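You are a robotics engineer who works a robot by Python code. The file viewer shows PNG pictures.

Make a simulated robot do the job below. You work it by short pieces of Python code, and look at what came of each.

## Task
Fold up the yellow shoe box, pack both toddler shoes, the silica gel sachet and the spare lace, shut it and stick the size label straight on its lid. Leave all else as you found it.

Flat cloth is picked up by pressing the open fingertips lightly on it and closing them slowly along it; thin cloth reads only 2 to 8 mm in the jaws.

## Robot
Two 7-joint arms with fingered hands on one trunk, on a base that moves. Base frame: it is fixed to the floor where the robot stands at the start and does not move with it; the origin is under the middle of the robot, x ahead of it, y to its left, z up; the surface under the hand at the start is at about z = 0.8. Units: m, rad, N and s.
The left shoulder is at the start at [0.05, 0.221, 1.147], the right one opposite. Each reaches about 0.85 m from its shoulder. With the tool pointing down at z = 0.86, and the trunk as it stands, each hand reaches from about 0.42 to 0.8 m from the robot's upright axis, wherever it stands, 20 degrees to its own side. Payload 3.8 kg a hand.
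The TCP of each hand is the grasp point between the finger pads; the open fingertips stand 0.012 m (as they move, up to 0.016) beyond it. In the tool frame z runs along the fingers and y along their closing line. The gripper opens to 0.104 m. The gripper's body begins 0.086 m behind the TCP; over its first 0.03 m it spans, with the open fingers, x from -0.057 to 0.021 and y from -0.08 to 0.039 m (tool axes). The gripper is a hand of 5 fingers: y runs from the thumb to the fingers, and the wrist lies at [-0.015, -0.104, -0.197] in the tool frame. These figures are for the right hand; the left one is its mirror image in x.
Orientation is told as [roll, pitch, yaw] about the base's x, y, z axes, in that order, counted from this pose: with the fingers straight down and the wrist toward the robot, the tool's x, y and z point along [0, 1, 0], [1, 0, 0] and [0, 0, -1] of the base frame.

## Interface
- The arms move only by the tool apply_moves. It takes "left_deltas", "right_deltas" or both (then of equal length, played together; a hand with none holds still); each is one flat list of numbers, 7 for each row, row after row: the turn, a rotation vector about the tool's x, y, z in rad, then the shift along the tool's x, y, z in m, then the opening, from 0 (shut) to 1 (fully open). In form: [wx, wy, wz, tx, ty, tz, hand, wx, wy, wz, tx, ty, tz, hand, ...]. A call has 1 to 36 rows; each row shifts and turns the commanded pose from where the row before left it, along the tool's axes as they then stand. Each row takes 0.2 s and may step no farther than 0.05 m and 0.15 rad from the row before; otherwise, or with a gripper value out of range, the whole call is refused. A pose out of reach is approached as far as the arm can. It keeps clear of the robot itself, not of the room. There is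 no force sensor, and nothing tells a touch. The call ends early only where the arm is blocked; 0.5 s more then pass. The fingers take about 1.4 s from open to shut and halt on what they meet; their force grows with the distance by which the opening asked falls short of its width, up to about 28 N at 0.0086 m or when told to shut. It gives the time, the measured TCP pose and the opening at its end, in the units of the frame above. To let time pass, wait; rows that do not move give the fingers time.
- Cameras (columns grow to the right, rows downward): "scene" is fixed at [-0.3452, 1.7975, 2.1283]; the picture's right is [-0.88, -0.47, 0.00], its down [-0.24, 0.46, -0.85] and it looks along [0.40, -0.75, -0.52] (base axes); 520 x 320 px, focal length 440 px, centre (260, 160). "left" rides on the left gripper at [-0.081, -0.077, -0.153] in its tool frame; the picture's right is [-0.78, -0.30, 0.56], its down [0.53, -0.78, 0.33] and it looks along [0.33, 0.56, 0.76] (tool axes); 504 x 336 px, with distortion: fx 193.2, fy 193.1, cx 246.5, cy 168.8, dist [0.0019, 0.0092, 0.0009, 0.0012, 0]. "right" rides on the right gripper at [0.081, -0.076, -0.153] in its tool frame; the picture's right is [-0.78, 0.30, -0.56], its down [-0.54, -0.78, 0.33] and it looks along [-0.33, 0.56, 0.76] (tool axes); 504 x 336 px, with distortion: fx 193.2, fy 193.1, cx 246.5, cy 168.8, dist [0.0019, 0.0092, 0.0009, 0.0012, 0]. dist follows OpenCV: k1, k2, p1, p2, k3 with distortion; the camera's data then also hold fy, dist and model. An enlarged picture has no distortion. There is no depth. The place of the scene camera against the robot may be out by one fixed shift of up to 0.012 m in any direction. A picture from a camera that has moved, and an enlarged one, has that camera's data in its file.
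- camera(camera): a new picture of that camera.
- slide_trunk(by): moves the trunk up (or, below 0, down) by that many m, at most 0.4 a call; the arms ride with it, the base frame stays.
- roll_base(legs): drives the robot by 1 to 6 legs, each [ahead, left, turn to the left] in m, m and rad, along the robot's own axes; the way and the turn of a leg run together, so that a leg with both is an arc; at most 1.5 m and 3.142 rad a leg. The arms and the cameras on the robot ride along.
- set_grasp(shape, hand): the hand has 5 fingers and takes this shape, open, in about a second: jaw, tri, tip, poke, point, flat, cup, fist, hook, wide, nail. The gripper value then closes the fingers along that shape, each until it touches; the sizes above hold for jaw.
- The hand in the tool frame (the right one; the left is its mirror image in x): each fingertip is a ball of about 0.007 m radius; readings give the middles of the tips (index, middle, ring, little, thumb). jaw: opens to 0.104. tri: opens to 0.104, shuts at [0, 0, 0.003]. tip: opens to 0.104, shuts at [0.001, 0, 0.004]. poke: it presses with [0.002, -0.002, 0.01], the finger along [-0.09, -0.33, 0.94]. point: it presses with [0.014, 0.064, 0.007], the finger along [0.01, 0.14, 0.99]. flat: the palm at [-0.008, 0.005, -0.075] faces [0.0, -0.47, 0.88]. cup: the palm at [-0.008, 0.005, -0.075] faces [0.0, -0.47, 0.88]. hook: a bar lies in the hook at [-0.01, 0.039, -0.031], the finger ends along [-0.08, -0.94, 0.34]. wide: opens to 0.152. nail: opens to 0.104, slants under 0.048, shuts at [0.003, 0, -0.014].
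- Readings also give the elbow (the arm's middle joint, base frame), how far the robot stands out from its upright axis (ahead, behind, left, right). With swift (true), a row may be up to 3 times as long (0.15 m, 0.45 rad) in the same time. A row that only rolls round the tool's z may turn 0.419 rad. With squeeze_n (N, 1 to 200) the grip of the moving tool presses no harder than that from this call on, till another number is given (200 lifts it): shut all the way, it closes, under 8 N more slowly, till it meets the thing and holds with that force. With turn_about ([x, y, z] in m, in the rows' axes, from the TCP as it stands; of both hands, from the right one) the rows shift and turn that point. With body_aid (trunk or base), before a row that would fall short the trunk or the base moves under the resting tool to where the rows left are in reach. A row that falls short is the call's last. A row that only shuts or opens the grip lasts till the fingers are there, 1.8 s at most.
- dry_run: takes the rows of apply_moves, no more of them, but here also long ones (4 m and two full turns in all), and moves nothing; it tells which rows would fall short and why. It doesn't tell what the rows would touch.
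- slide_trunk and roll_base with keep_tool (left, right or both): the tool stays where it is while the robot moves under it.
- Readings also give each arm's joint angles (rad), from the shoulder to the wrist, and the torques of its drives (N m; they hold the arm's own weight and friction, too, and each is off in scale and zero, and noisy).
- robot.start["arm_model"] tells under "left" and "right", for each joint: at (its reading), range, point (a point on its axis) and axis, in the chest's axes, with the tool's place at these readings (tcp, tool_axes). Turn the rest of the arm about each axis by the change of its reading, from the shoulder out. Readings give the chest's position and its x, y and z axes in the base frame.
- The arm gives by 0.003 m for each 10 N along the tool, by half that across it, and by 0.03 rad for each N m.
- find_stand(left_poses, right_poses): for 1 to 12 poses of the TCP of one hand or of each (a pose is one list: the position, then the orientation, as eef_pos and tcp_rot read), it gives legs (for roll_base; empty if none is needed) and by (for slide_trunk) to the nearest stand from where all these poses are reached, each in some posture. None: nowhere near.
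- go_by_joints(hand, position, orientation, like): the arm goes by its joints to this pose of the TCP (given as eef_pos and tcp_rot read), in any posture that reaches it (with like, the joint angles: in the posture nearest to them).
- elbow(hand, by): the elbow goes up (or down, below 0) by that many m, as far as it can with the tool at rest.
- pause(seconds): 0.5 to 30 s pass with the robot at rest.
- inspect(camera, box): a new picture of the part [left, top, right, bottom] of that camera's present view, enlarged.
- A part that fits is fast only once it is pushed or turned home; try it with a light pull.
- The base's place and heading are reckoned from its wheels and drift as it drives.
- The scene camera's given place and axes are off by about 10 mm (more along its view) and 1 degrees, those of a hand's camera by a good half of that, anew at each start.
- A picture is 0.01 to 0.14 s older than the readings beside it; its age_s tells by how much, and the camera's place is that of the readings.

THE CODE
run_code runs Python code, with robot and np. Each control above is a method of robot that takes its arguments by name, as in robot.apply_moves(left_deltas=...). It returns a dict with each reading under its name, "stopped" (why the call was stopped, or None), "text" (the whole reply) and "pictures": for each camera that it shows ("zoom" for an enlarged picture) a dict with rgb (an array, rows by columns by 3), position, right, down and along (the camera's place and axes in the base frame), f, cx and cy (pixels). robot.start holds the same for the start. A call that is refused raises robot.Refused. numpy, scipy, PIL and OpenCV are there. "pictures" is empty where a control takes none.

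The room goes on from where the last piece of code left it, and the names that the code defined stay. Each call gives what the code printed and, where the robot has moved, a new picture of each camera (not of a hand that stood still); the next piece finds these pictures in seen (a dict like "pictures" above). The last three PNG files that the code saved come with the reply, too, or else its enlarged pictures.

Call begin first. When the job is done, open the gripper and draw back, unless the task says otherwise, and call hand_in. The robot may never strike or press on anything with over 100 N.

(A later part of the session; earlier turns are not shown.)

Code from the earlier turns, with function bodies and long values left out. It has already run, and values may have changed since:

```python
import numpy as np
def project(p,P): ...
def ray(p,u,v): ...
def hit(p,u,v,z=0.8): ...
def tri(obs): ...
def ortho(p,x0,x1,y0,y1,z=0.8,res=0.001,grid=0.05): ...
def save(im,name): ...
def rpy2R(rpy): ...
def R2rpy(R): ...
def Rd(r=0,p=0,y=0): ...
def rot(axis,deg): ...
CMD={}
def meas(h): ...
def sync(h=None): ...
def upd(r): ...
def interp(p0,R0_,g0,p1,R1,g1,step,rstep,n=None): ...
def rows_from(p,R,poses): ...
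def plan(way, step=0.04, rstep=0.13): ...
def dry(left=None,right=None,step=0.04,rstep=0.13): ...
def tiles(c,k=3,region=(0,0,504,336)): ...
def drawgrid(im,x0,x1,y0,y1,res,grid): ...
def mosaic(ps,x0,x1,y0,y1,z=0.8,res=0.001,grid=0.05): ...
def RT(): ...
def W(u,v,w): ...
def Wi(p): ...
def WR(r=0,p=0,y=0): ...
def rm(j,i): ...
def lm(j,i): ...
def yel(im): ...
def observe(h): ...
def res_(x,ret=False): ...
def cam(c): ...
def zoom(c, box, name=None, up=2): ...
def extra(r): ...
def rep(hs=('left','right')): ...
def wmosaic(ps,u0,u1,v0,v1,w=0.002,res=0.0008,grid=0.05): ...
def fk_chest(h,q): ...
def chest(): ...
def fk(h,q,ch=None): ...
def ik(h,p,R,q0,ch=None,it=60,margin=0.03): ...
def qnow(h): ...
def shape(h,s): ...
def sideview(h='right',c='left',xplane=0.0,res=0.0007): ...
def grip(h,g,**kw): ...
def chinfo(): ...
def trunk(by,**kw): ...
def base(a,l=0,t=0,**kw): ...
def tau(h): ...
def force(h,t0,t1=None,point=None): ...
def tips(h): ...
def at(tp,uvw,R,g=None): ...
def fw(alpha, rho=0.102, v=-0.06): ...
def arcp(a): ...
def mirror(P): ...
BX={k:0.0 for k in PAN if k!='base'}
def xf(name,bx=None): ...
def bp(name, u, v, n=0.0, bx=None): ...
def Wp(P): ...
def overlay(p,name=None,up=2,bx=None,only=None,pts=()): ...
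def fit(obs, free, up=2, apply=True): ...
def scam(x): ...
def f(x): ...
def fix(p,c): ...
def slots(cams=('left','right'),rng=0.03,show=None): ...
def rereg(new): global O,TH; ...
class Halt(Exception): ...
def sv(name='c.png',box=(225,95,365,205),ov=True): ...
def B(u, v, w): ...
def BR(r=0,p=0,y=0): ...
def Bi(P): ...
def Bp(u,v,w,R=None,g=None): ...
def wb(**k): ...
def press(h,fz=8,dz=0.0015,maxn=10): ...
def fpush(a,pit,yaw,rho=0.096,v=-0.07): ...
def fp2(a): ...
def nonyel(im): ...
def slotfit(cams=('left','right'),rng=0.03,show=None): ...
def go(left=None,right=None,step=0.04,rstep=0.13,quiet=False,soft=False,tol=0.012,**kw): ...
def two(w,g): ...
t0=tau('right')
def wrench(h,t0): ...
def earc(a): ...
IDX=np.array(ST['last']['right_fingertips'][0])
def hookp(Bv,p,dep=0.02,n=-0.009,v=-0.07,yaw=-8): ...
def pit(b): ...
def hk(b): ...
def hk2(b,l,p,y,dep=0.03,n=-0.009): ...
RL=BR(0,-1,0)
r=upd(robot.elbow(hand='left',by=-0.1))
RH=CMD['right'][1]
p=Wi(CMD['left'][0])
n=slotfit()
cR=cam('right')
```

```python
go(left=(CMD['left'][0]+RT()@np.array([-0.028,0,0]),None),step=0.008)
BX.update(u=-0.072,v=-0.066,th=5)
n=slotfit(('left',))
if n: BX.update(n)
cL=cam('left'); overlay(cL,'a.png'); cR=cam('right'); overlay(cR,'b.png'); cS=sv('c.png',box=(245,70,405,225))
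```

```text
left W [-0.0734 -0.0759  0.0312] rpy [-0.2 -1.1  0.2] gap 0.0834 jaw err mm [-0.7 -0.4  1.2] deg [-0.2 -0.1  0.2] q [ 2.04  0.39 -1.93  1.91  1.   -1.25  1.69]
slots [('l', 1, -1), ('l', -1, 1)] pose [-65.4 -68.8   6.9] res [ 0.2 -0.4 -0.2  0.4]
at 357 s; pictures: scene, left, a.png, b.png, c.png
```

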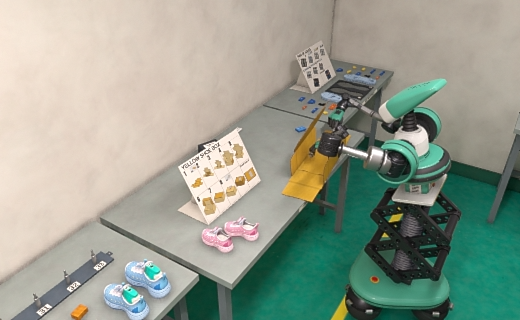

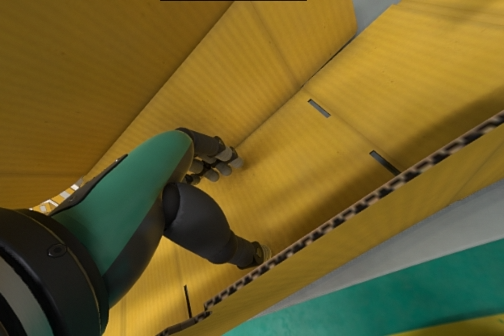

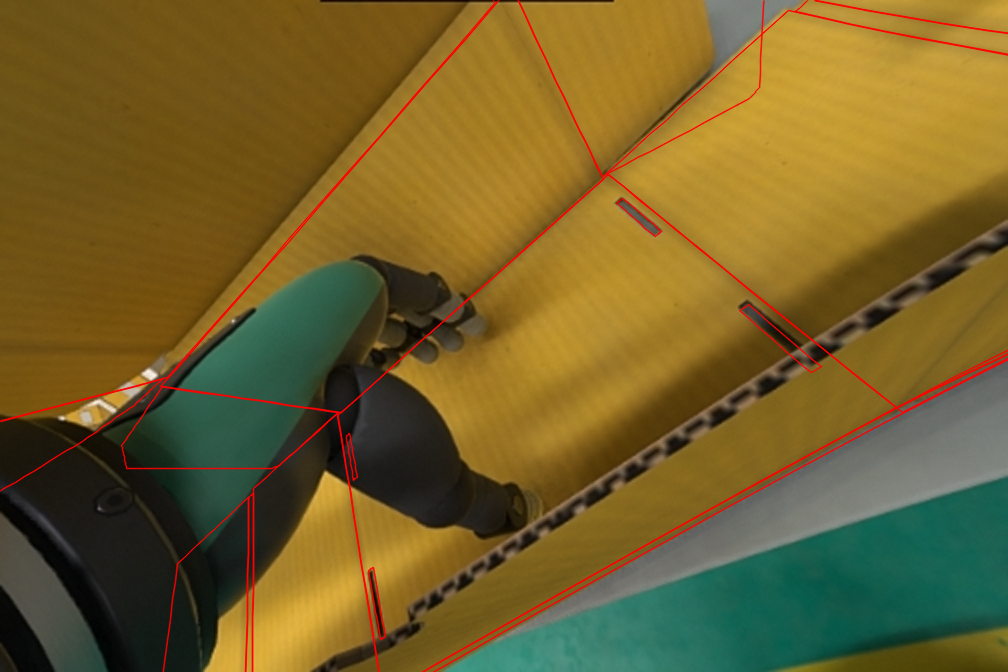

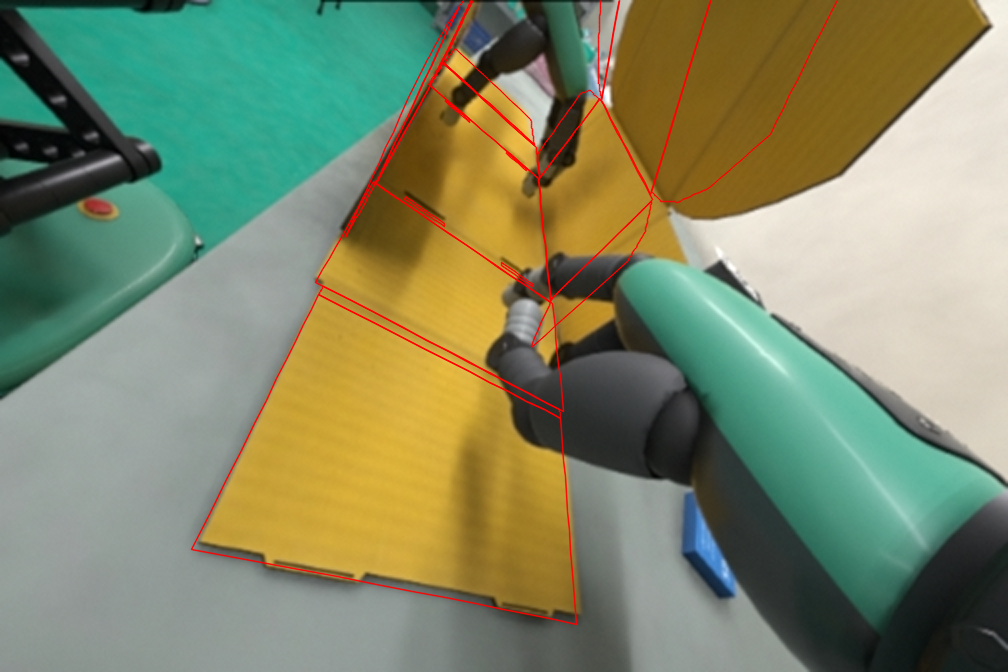

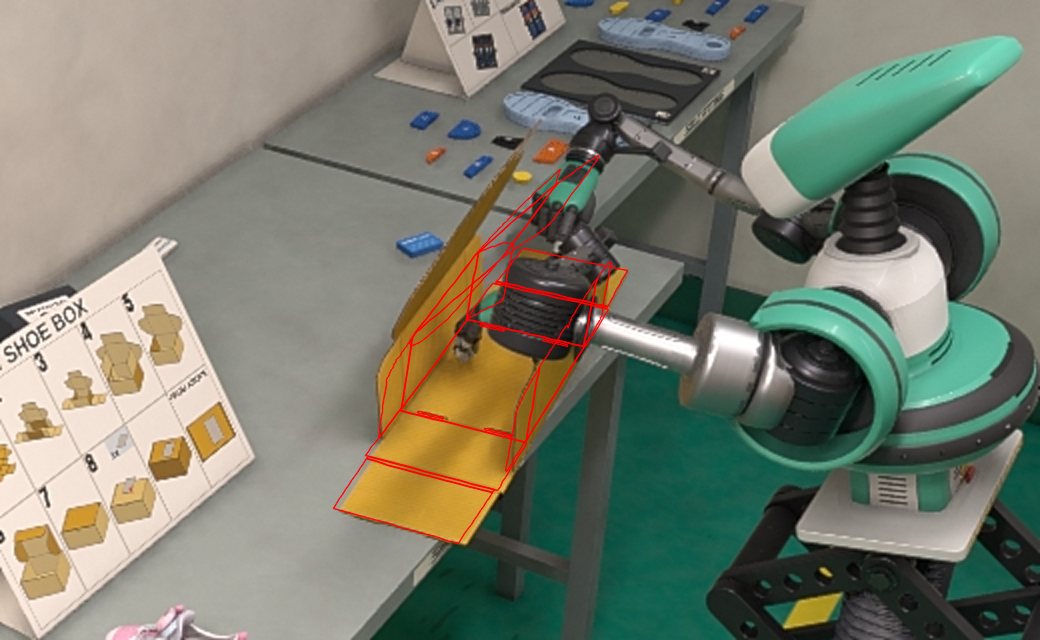

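```python
BX.update(B=89,lid=22,eBR=0,T=3)
fit([(cS,'lid',0.2015,0.117,399,336),(cS,'dR',0.327,-0.2225,524,136),(cS,'T',0.449,-0.105,541,120),(cR,'lid',0.2015,-0.117,669,209),(cR,'dR',0.277,-0.2225,842,173),(cR,'dR',0.327,-0.2225,990,26),(cR,'iR',-0.081,-0.363,198,543),(cR,'iR',0.081,-0.363,580,614),(cR,'eFR',-0.0885,-0.205,343,231),(cR,'eBR',0.183,-0.207,692,262),(cS,'iL',0.081,0.363,340,511),(cS,'iL',-0.081,0.363,468,546),(cL,'base',0.064,-0.122,618,201),(cL,'base',0.029,-0.122,659,233),(cL,'base',-0.029,-0.122,743,304),(cL,'base',-0.029,0.122,372,569),(cL,'eBR',0.09,-0.206,713,66),(cL,'F',-0.2,-0.011,410,610)],['u','v','th','B','lid','T','eBR','F'])
overlay(cL,'a.png');overlay(cS,'c.png')
```

```text
{'u': -0.0682, 'v': -0.0671, 'th': 7.8355, 'B': 85.2403, 'lid': 24.5322, 'T': 13.1844, 'eBR': 3.5725, 'F': 92.7642} res mm [  4.2  -5.6  -4.2  19.2   1.5  -1.8  -4.   -2.    0.6  -0.    3.9   0.7
   3.1   2.1   0.1   1.    1.9   5.3 -13.1  21.4  -2.5  -0.   -4.3  -1.1
  -1.7   2.4  -2.8   2.7  -1.1   3.4  -1.3   6.3   7.2   3.4  -2.4   0.5]
at 357 s; pictures: a.png, c.png
```

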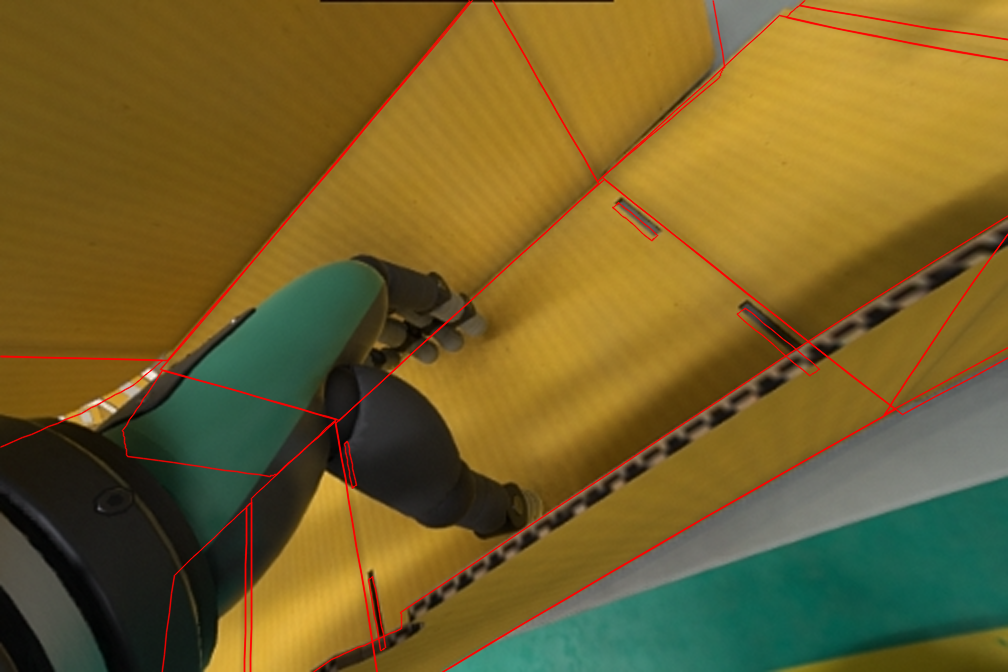

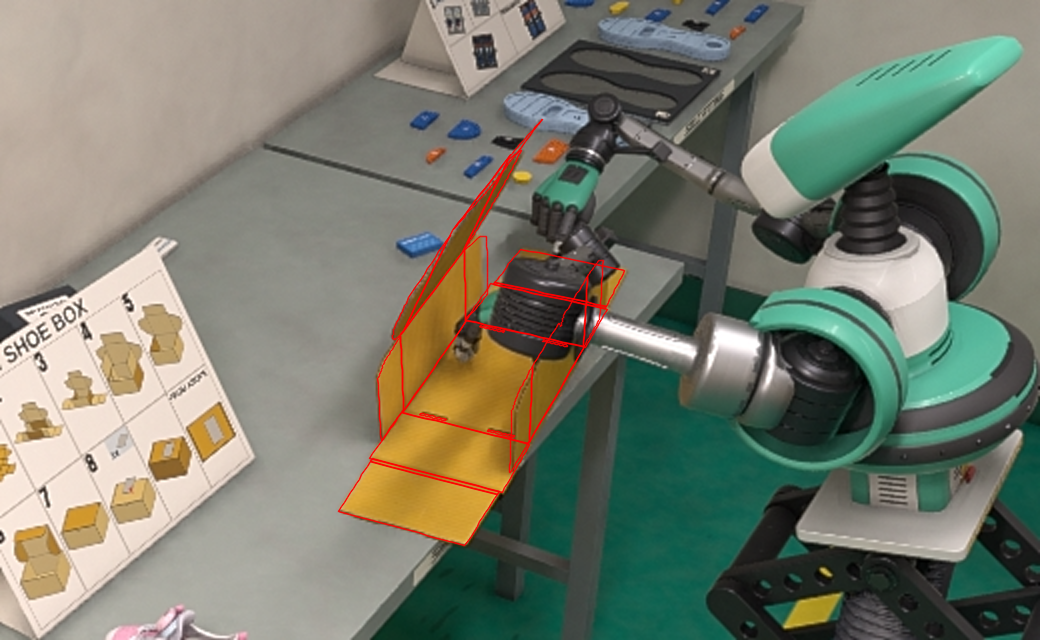

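```python
BX.update(B=86.5,lid=24,T=6,F=90,eBR=0,th=7.5)
RL=BR(0,-0.7,0)
go(left=[Bp(-0.003,0.0,0.026,RL,0.88),Bp(-0.003,0.0,0.019,RL,0.88)],quiet=True)
press('left',fz=16,maxn=12)
n=slotfit(('left',))
if n: BX.update(n)
RH=BR(0,-17,90)
def earpt(k,e,s=0.06,h=0.032,n=-0.0095):
    su=1 if k[1]=='B' else -1; sv=1 if k[2]=='L' else -1
    return bp(k,su*(0.086+h),sv*(0.125+s),n,wb(**{k:e}))
go(right=[at(IDX,B(0.07,-0.25,0.045),RH),at(IDX,B(0.112,-0.245,0.036),RH),at(IDX,earpt('eBR',-12),RH)],step=0.025)
go(right=[at(IDX,earpt('eBR',e),RH) for e in range(0,61,10)])
BX['eBR']=60
cL=cam('left'); overlay(cL,'a.png'); cR=cam('right'); overlay(cR,'b.png')
```

```text
left press 9 F [ 1.1 -0.2 13.1] lag mm 7.9 tips w [0.0109 0.0099 0.0133 0.0319 0.0093] TCP [-0.0035 -0.0002  0.0134]
slots [('l', 1, -1), ('l', -1, 1), ('l', -1, -1)] pose [-66.8 -68.4   7.4] res [ 0.3  0.1  0.1 -0.4 -0.4  0.2]
NOTE: ['right hand out of reach, approached as far as the arm can: row 3 (row 3: the arm is stretched; short by 0.015 m and 0.017 rad)']
right W [ 0.0174 -0.3666  0.0332] rpy [ -0.1 -16.6  94.2] gap 0.096 point err mm [-69.2 -74.1  19.3] deg [-0.4 -0.1 -3.2] q [ 1.53  0.47 -0.5   0.28  1.5  -1.87 -1.83]
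Traceback (most recent call last):
  File "code79", line 12, in <module>
    go(right=[at(IDX,B(0.07,-0.25,0.045),RH),at(IDX,B(0.112,-0.245,0.036),RH),at(IDX,earpt('eBR',-12),RH)],step=0.025)
    ~~^^^^^^^^^^^^^^^^^^^^^^^^^^^^^^^^^^^^^^^^^^^^^^^^^^^^^^^^^^^^^^^^^^^^^^^^^^^^^^^^^^^^^^^^^^^^^^^^^^^^^^^^^^^^^^^^
  File "code44", line 18, in go
    if not soft: raise Halt('short' if short else 'contact error')
                 ^^^^^^^^^^^^^^^^^^^^^^^^^^^^^^^^^^^^^^^^^^^^^^^^^
Halt: short
at 364 s; pictures: scene, right, left, 757_zoom.png, 758_zoom.png, 759_zoom.png
```

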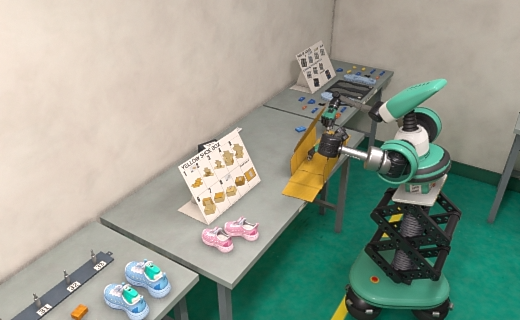

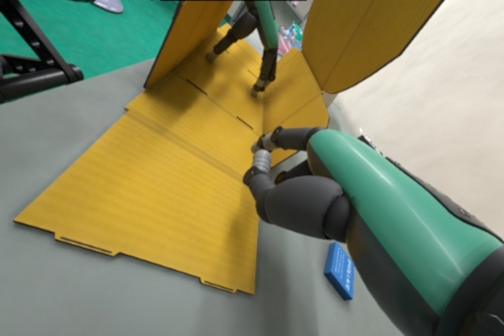

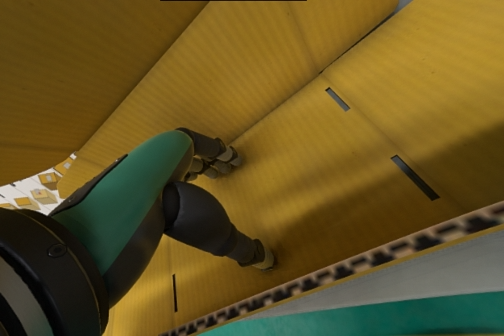

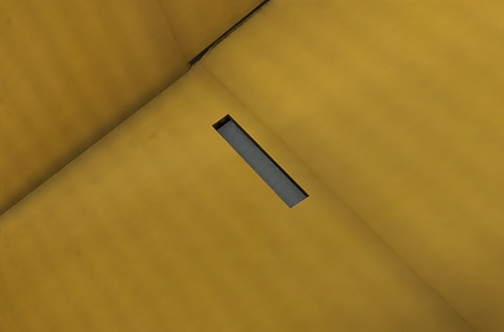

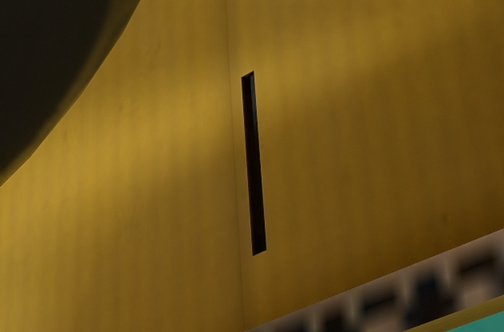

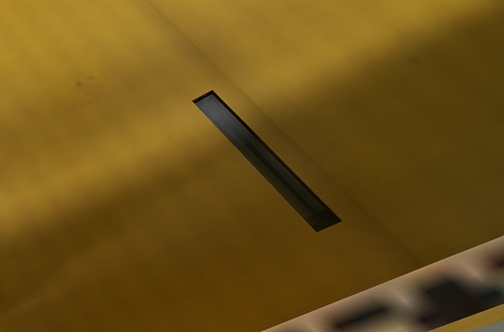

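```python
go(left=(CMD['left'][0]+[0,0,0.014],None),quiet=True)
go(right=at(IDX,B(0.0,-0.27,0.07),BR(0,-17,85)),quiet=True)
base(0.08,0.0,keep_tool='both')
n=slotfit()
if n: BX.update(n)
go(left=[Bp(-0.003,0.0,0.017,BR(0,-0.7,0),0.88)],quiet=True)
press('left',fz=16,maxn=12)
RH=BR(0,-17,86)
go(right=[at(IDX,B(0.07,-0.25,0.045),RH),at(IDX,B(0.112,-0.245,0.036),RH),at(IDX,earpt('eBR',-12),RH)],step=0.025)
go(right=[at(IDX,earpt('eBR',e),RH) for e in range(0,61,10)])
BX['eBR']=60
cL=cam('left'); overlay(cL,'a.png'); cR=cam('right'); overlay(cR,'b.png')
```

```text
chest W [-0.4809 -0.0591  0.2787] pitch 13.4 base W [-0.521 -0.058] hd 0.1 [-0.157, 0.299] [0.572, 0.385, 0.37, 0.547]
slots [('l', 1, -1), ('l', -1, 1), ('l', -1, -1)] pose [-64.6 -68.2   7.5] res [-0.1  0.6  0.4 -1.4 -0.3  0.8]
left press 7 F [-0.7  1.6 16.3] lag mm 6.8 tips w [0.011  0.0114 0.0136 0.0306 0.01  ] TCP [-0.0009  0.0008  0.0133]
right W [ 0.085  -0.2933  0.0137] rpy [ -0.1 -16.9  93.5] gap 0.096 point err mm [-0.2  0.  -0.2] deg [-0.1 -0.1 -0.1] q [ 1.19  0.53 -0.44  0.88  1.63 -1.74 -1.5 ]
right W [ 0.0143 -0.2834  0.0187] rpy [ -0.1 -16.8  93.4] gap 0.0001 point err mm [-0.2  0.6  0.6] deg [-0.2 -0.1 -0.2] q [ 0.89  0.71 -0.35  1.38  1.75 -1.67 -1.3 ]
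at 377 s; pictures: scene, right, left, a.png, b.png
```

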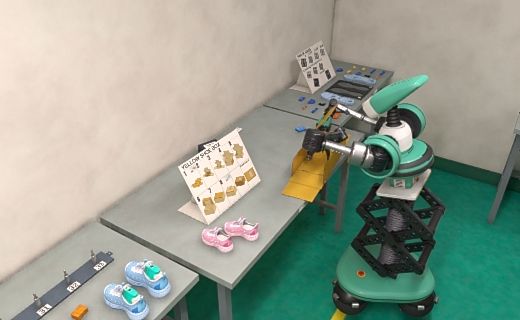

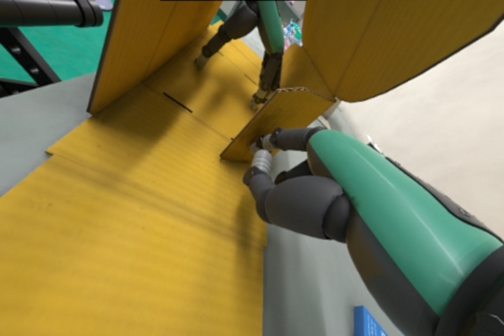

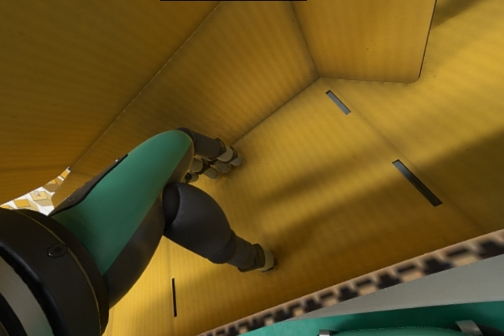

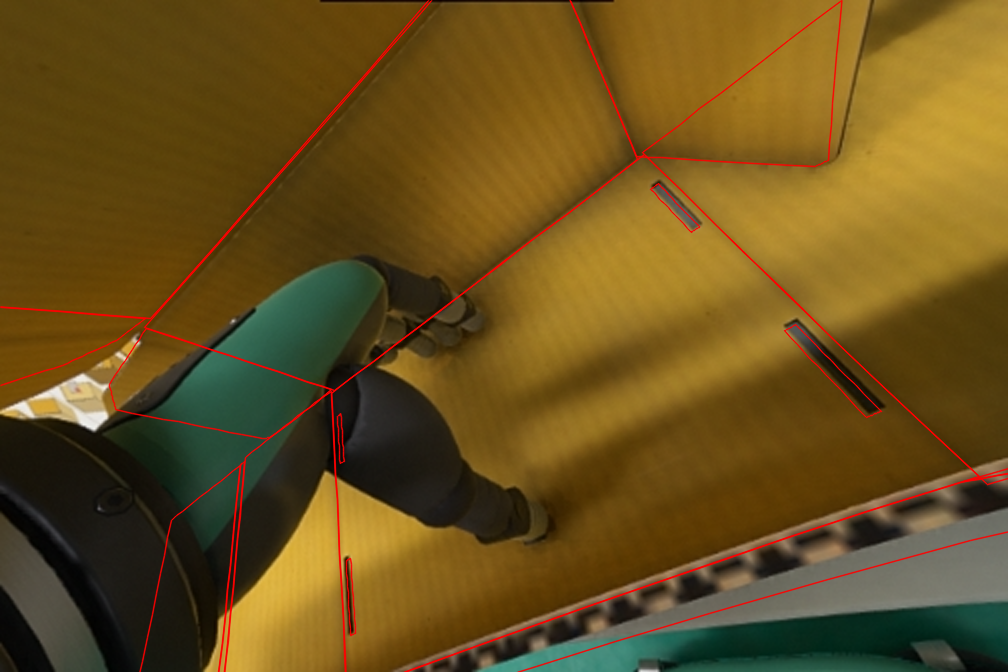

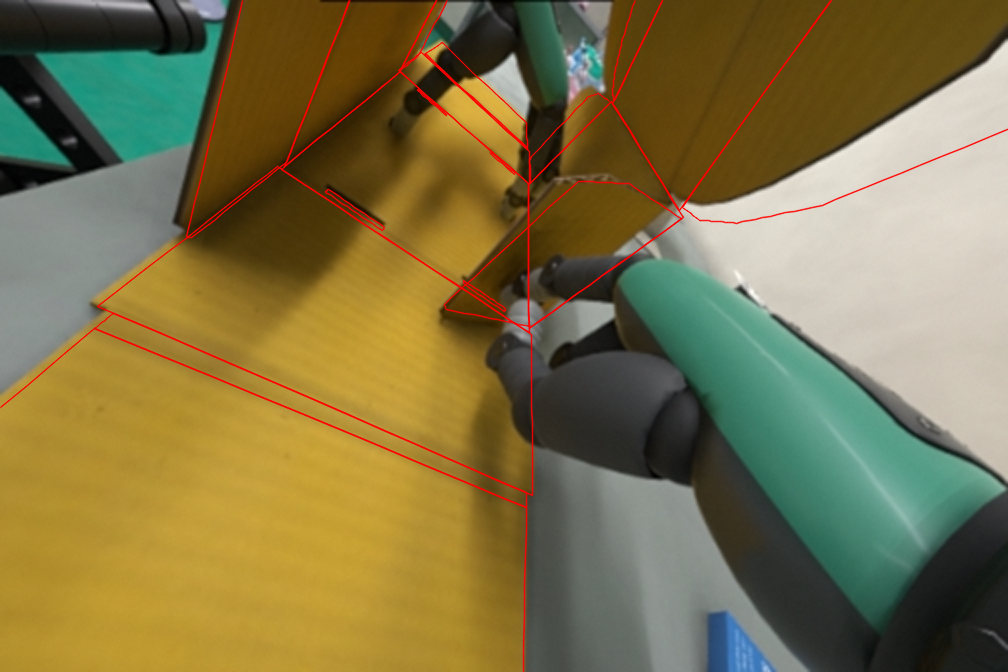

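```python
go(right=[at(IDX,earpt('eBR',e),RH) for e in list(range(70,111,10))+[115]])
BX['eBR']=115
overlay(cam('left'),'a.png')
upd(robot.pause(seconds=12))
go(right=[at(IDX,earpt('eBR',e),RH) for e in range(110,49,-10)])
BX['eBR']=90
cL=cam('left'); overlay(cL,'b.png'); cR=cam('right'); overlay(cR,'c.png')
```

```text
right W [-0.0036 -0.2327  0.0202] rpy [  0.1 -16.9  93.5] gap 0.0001 point err mm [ 0.2 -1.7  1.4] deg [-0.1  0.  -0.1] q [ 0.83  0.68 -0.37  1.55  1.72 -1.59 -1.18]
right W [ 0.0236 -0.2911  0.0182] rpy [  0.1 -16.9  93.5] gap 0.0961 point err mm [ 0.8 -0.5  0.5] deg [-0.1  0.  -0.1] q [ 0.92  0.69 -0.35  1.31  1.74 -1.7  -1.33]
at 393 s; pictures: scene, right, a.png, b.png, c.png
```

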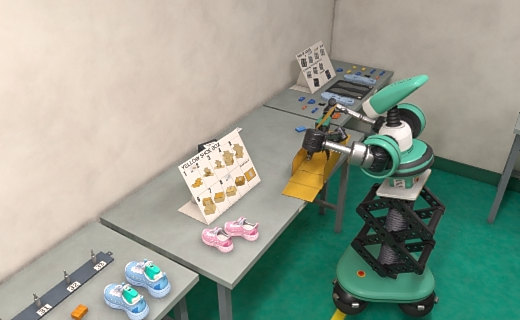

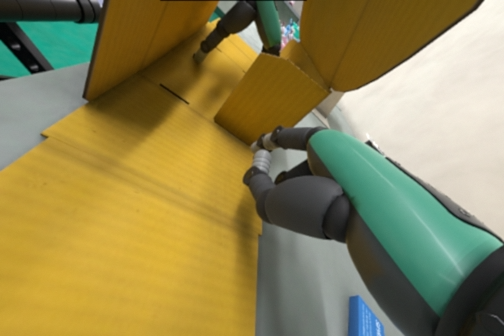

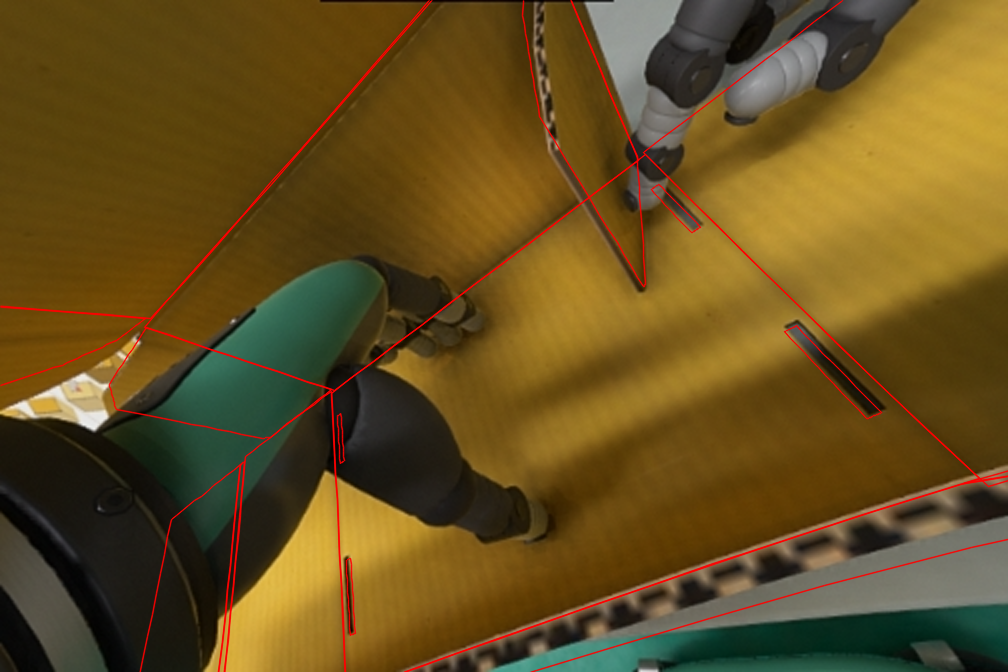

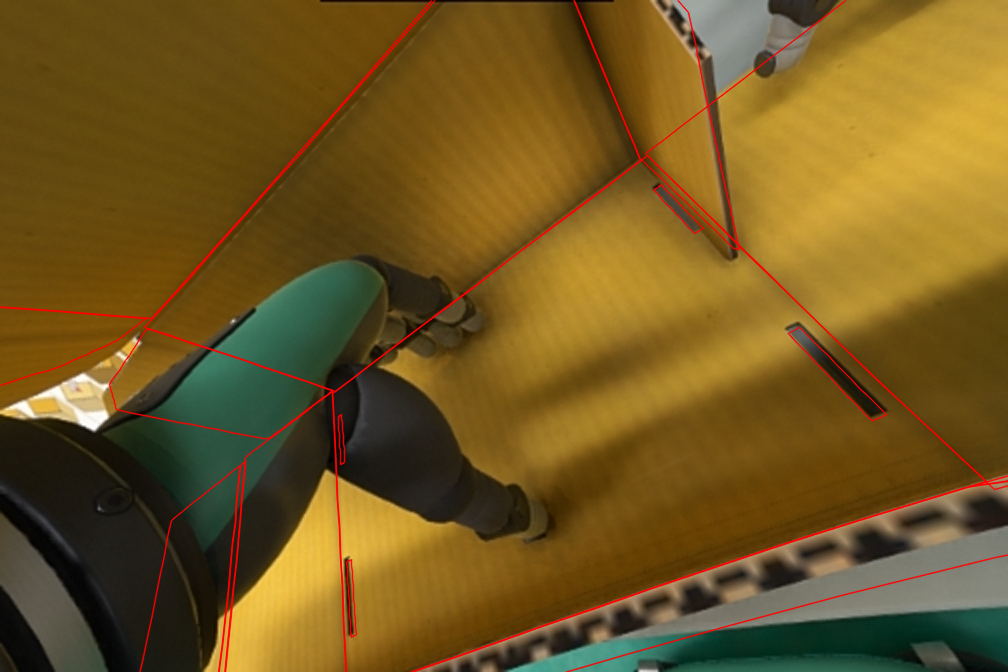

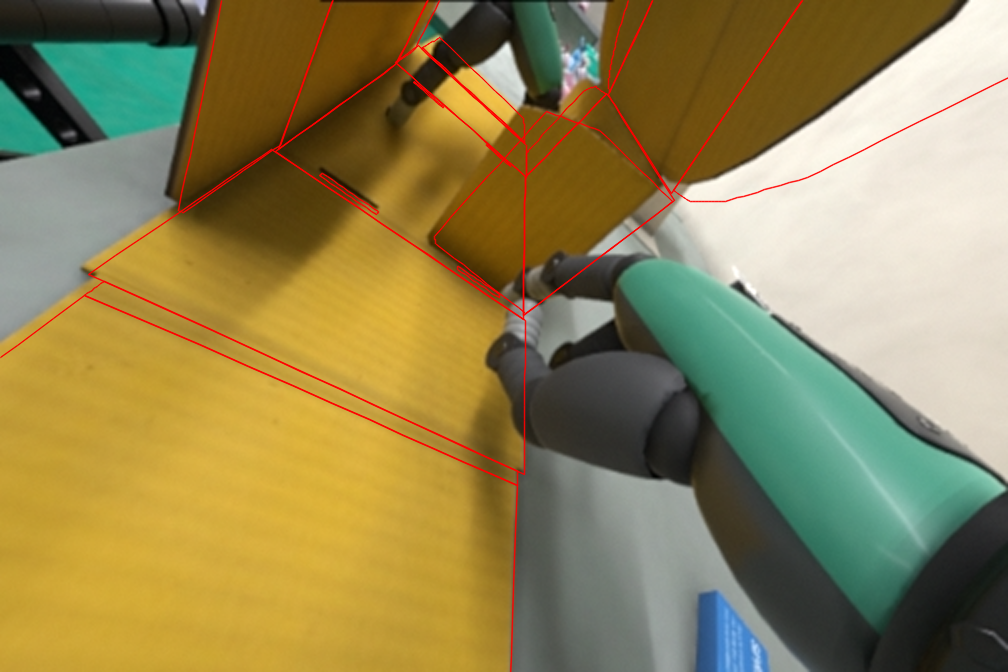

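```python
BX.update(eBR=91,B=90,lid=29,F=89)
RH=BR(0,-17,90)
go(right=[at(IDX,B(0.03,-0.25,0.04),RH),at(IDX,B(-0.112,-0.25,0.036),RH),at(IDX,earpt('eFR',-12),RH)],step=0.03)
go(right=[at(IDX,earpt('eFR',e),RH) for e in list(range(0,111,10))+[114]])
BX['eFR']=114
overlay(cam('left'),'a.png')
upd(robot.pause(seconds=12))
go(right=[at(IDX,earpt('eFR',e),RH) for e in range(110,49,-10)]+[at(IDX,B(-0.03,-0.24,0.06),RH)])
BX['eFR']=90
cL=cam('left'); overlay(cL,'b.png'); cR=cam('right'); overlay(cR,'c.png')
```

```text
right W [-0.1255 -0.3215  0.0151] rpy [ -0.1 -17.   97.4] gap 0.0961 point err mm [ 1.3 -0.8  0.2] deg [-0.  -0.1 -0.2] q [ 0.25  1.13 -0.03  1.88  2.07 -1.51 -1.37]
right W [-0.055  -0.2379  0.0162] rpy [ -0.1 -17.1  97.7] gap 0.0961 point err mm [ 1.7  0.4 -0.1] deg [ 0.1 -0.1  0.1] q [ 0.71  0.84 -0.38  1.73  1.85 -1.54 -1.21]
right W [-0.0402 -0.3677  0.0421] rpy [ -0.2 -17.2  97.7] gap 0.0961 point err mm [ 1.3  0.4 -0.2] deg [ 0.2 -0.1  0.1] q [ 0.79  0.96 -0.29  1.44  1.97 -1.77 -1.42]
at 413 s; pictures: scene, right, a.png, b.png, c.png
```

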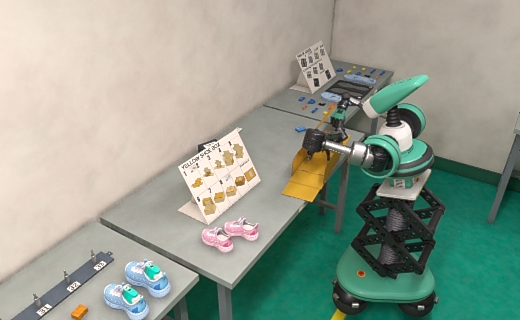

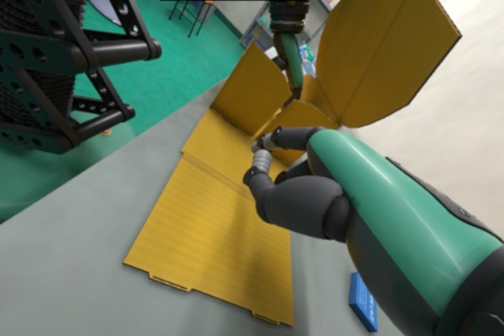

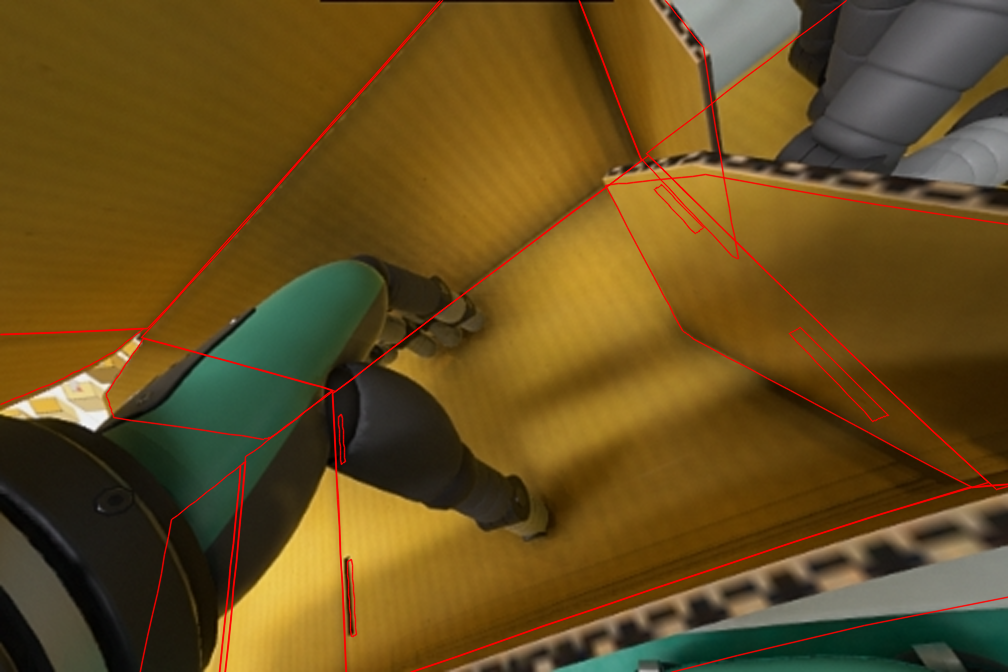

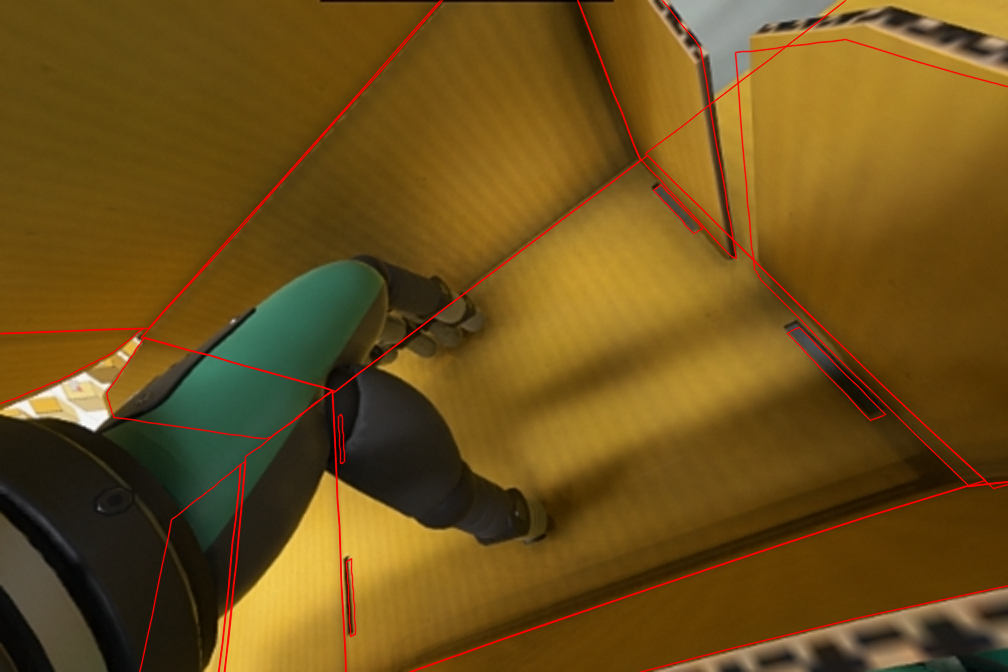

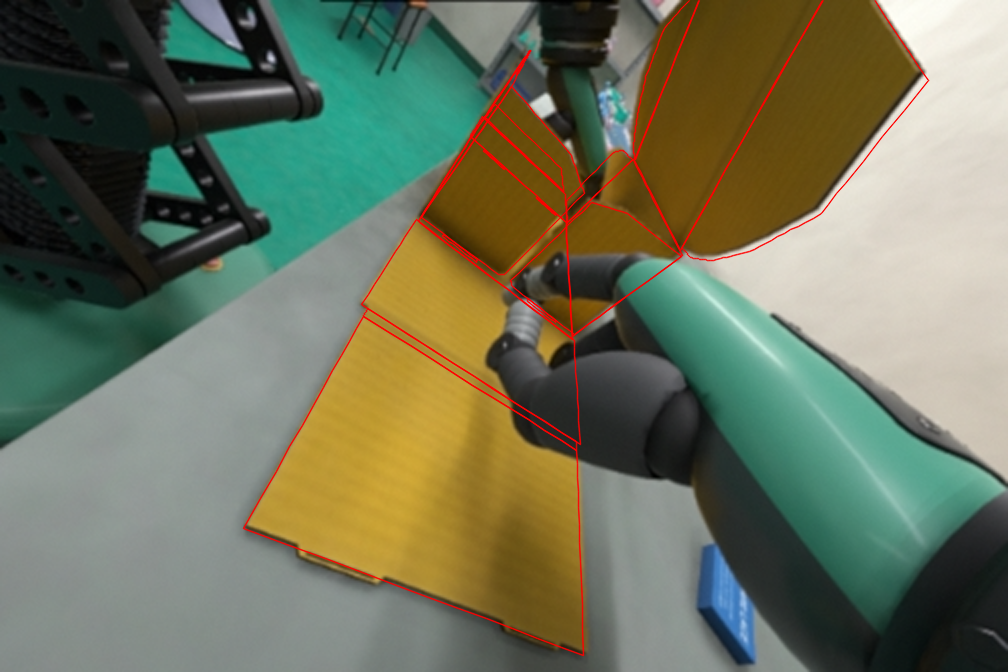

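```python
BX['eFR']=89
go(right=[at(IDX,B(-0.03,-0.26,0.15),RH)],quiet=True)
shape('right','tip')
go(left=[(CMD['left'][0]+[0,0,0.02],None),Bp(-0.015,0,0.07,BR(0,-10,0),0.3),Bp(-0.025,0,0.14,BR(0,-30,-10),0.1),Bp(-0.03,0.0,0.22,BR(0,-65,-25),0.0)],step=0.03)
vax=RT()@rot([0,0,1],BX['th'])@np.array([0,-1,0.])
RH=rot(vax,28)@BR(0,0,90)
go(right=[Bp(0.0,-0.20,0.15,RH,0.5),Bp(0.005,-0.124,0.145,RH,0.5),Bp(0.03,-0.124,0.088,RH,0.5)],step=0.03)
r=grip('right',0.0,squeeze_n=25); print(r['right_finger_gap'],Bi(tips('right'))[[0,4]].round(3))
t0=tau('right')
go(right=(CMD['right'][0]-[0,0,0.005],None)); print(force('right',t0).round(1))
cL=cam('left'); overlay(cL,'b.png'); cR=cam('right'); overlay(cR,'a.png'); cS=sv('c.png',box=(245,70,405,225))
```

```text
NOTE: ['left hand out of reach, approached as far as the arm can: row 8 (row 8: joint 4 at its end (1 is at the shoulder); short by 0.01 m and 0.087 rad)']
left W [-0.0906 -0.0731  0.158 ] rpy [ -0.5 -37.1  -5.2] gap 0.0072 jaw err mm [  3.8  -1.  -62. ] deg [ 5.2 27.4 11.6] q [ 2.34  0.37 -1.94  2.52  0.59 -1.73  2.15]
Traceback (most recent call last):
  File "code83", line 5, in <module>
    go(left=[(CMD['left'][0]+[0,0,0.02],None),Bp(-0.015,0,0.07,BR(0,-10,0),0.3),Bp(-0.025,0,0.14,BR(0,-30,-10),0.1),Bp(-0.03,0.0,0.22,BR(0,-65,-25),0.0)],step=0.03)
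    ~~^^^^^^^^^^^^^^^^^^^^^^^^^^^^^^^^^^^^^^^^^^^^^^^^^^^^^^^^^^^^^^^^^^^^^^^^^^^^^^^^^^^^^^^^^^^^^^^^^^^^^^^^^^^^^^^^^^^^^^^^^^^^^^^^^^^^^^^^^^^^^^^^^^^^^^^^^^^^^^
  File "code44", line 18, in go
    if not soft: raise Halt('short' if short else 'contact error')
                 ^^^^^^^^^^^^^^^^^^^^^^^^^^^^^^^^^^^^^^^^^^^^^^^^^
Halt: short
at 417 s; pictures: scene, right, left
```

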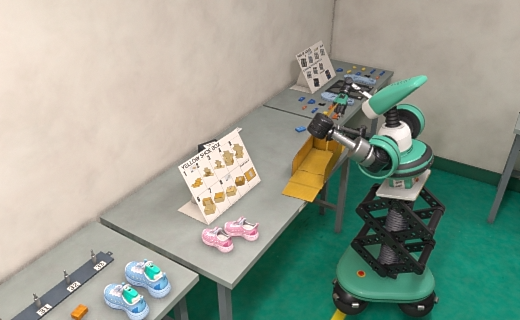

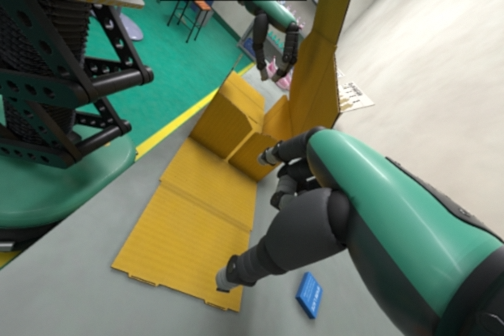

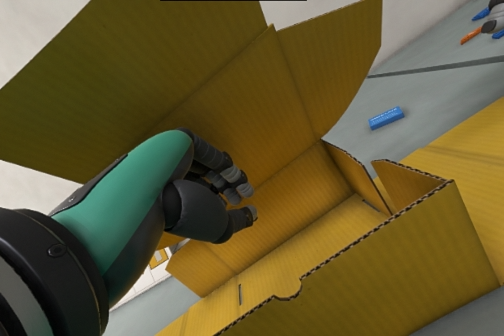

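```python
base(-0.07,0.0,keep_tool='both')
go(left=[Bp(-0.035,0.0,0.22,BR(0,-62,-20),0.0)],step=0.03)
n=slotfit()
if n: print(n)
vax=RT()@rot([0,0,1],BX['th'])@np.array([0,-1,0.])
RH=rot(vax,28)@BR(0,0,90)
go(right=[Bp(0.0,-0.20,0.15,RH,0.5),Bp(0.005,-0.124,0.145,RH,0.5),Bp(0.03,-0.124,0.088,RH,0.5)],step=0.03)
cL=cam('left'); overlay(cL,'b.png'); cR=cam('right'); overlay(cR,'a.png')
```

```text
chest W [-0.5519 -0.0577  0.2775] pitch 13.6 base W [-0.588 -0.057] hd -0.1 [-0.155, 0.301] [0.636, 0.354, 0.39, 0.539]
left W [-0.1002 -0.0738  0.2217] rpy [ -0.3 -62.1 -12.4] gap 0.0001 jaw err mm [-0.9 -1.   1.7] deg [-0.2 -0.  -0.3] q [ 2.42  0.42 -2.17  2.46  0.03 -1.69  2.18]
too few slots [('right', 1, 1, array([-0.03827847,  0.06222685]))]
right W [-0.0194 -0.1872  0.0895] rpy [-28.1  -0.1  97.8] gap 0.0514 tip err mm [-0.8 -0.   1.5] deg [ 0.1 -0.1  0.2] q [ 1.1   0.8  -0.66  1.81  1.48 -1.28 -1.15]
at 425 s; pictures: scene, right, left, b.png, a.png
```

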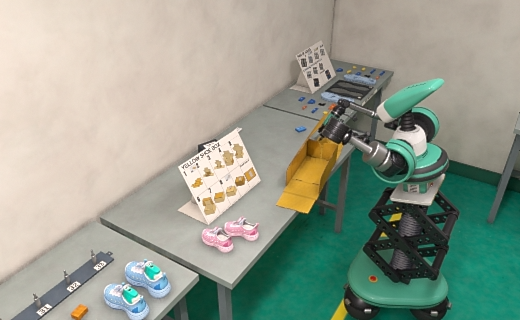

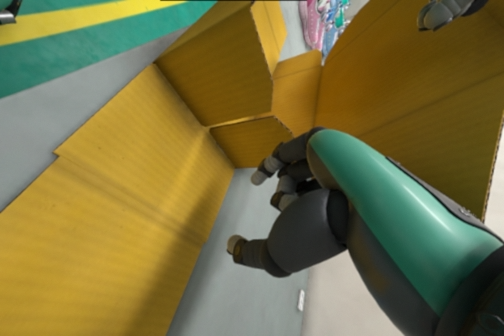

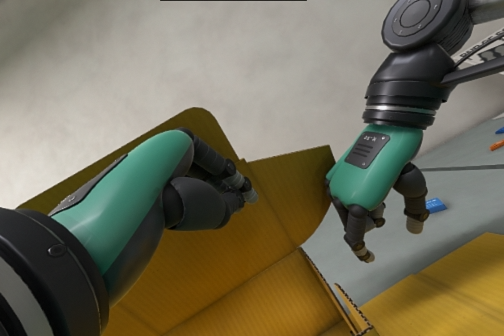

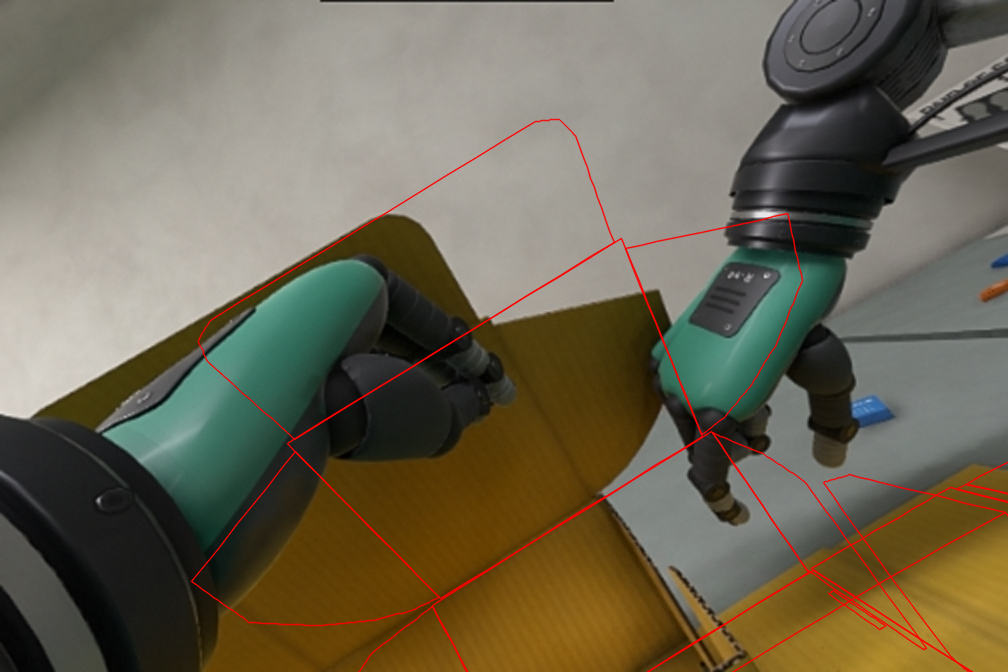

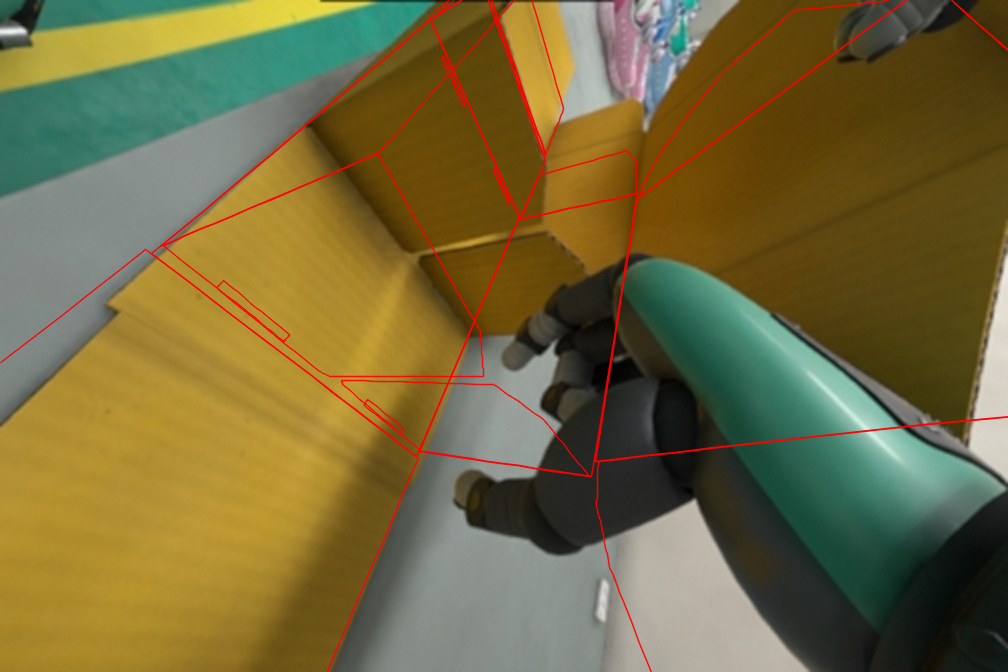

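```python
go(right=[Bp(0.0,-0.17,0.10,RH,0.5)],step=0.03)
from matplotlib.path import Path as MPath
```

```text
right W [-0.0437 -0.2374  0.1002] rpy [-28.1  -0.1  97.8] gap 0.0514 tip err mm [-1.4 -0.7  0.2] deg [ 0.1 -0.1  0.2] q [ 1.02  0.96 -0.55  1.89  1.61 -1.29 -1.21]
Traceback (most recent call last):
  File "code85", line 3, in <module>
    from matplotlib.path import Path as MPath
ModuleNotFoundError: No module named 'matplotlib'
at 428 s; pictures: scene, right
```

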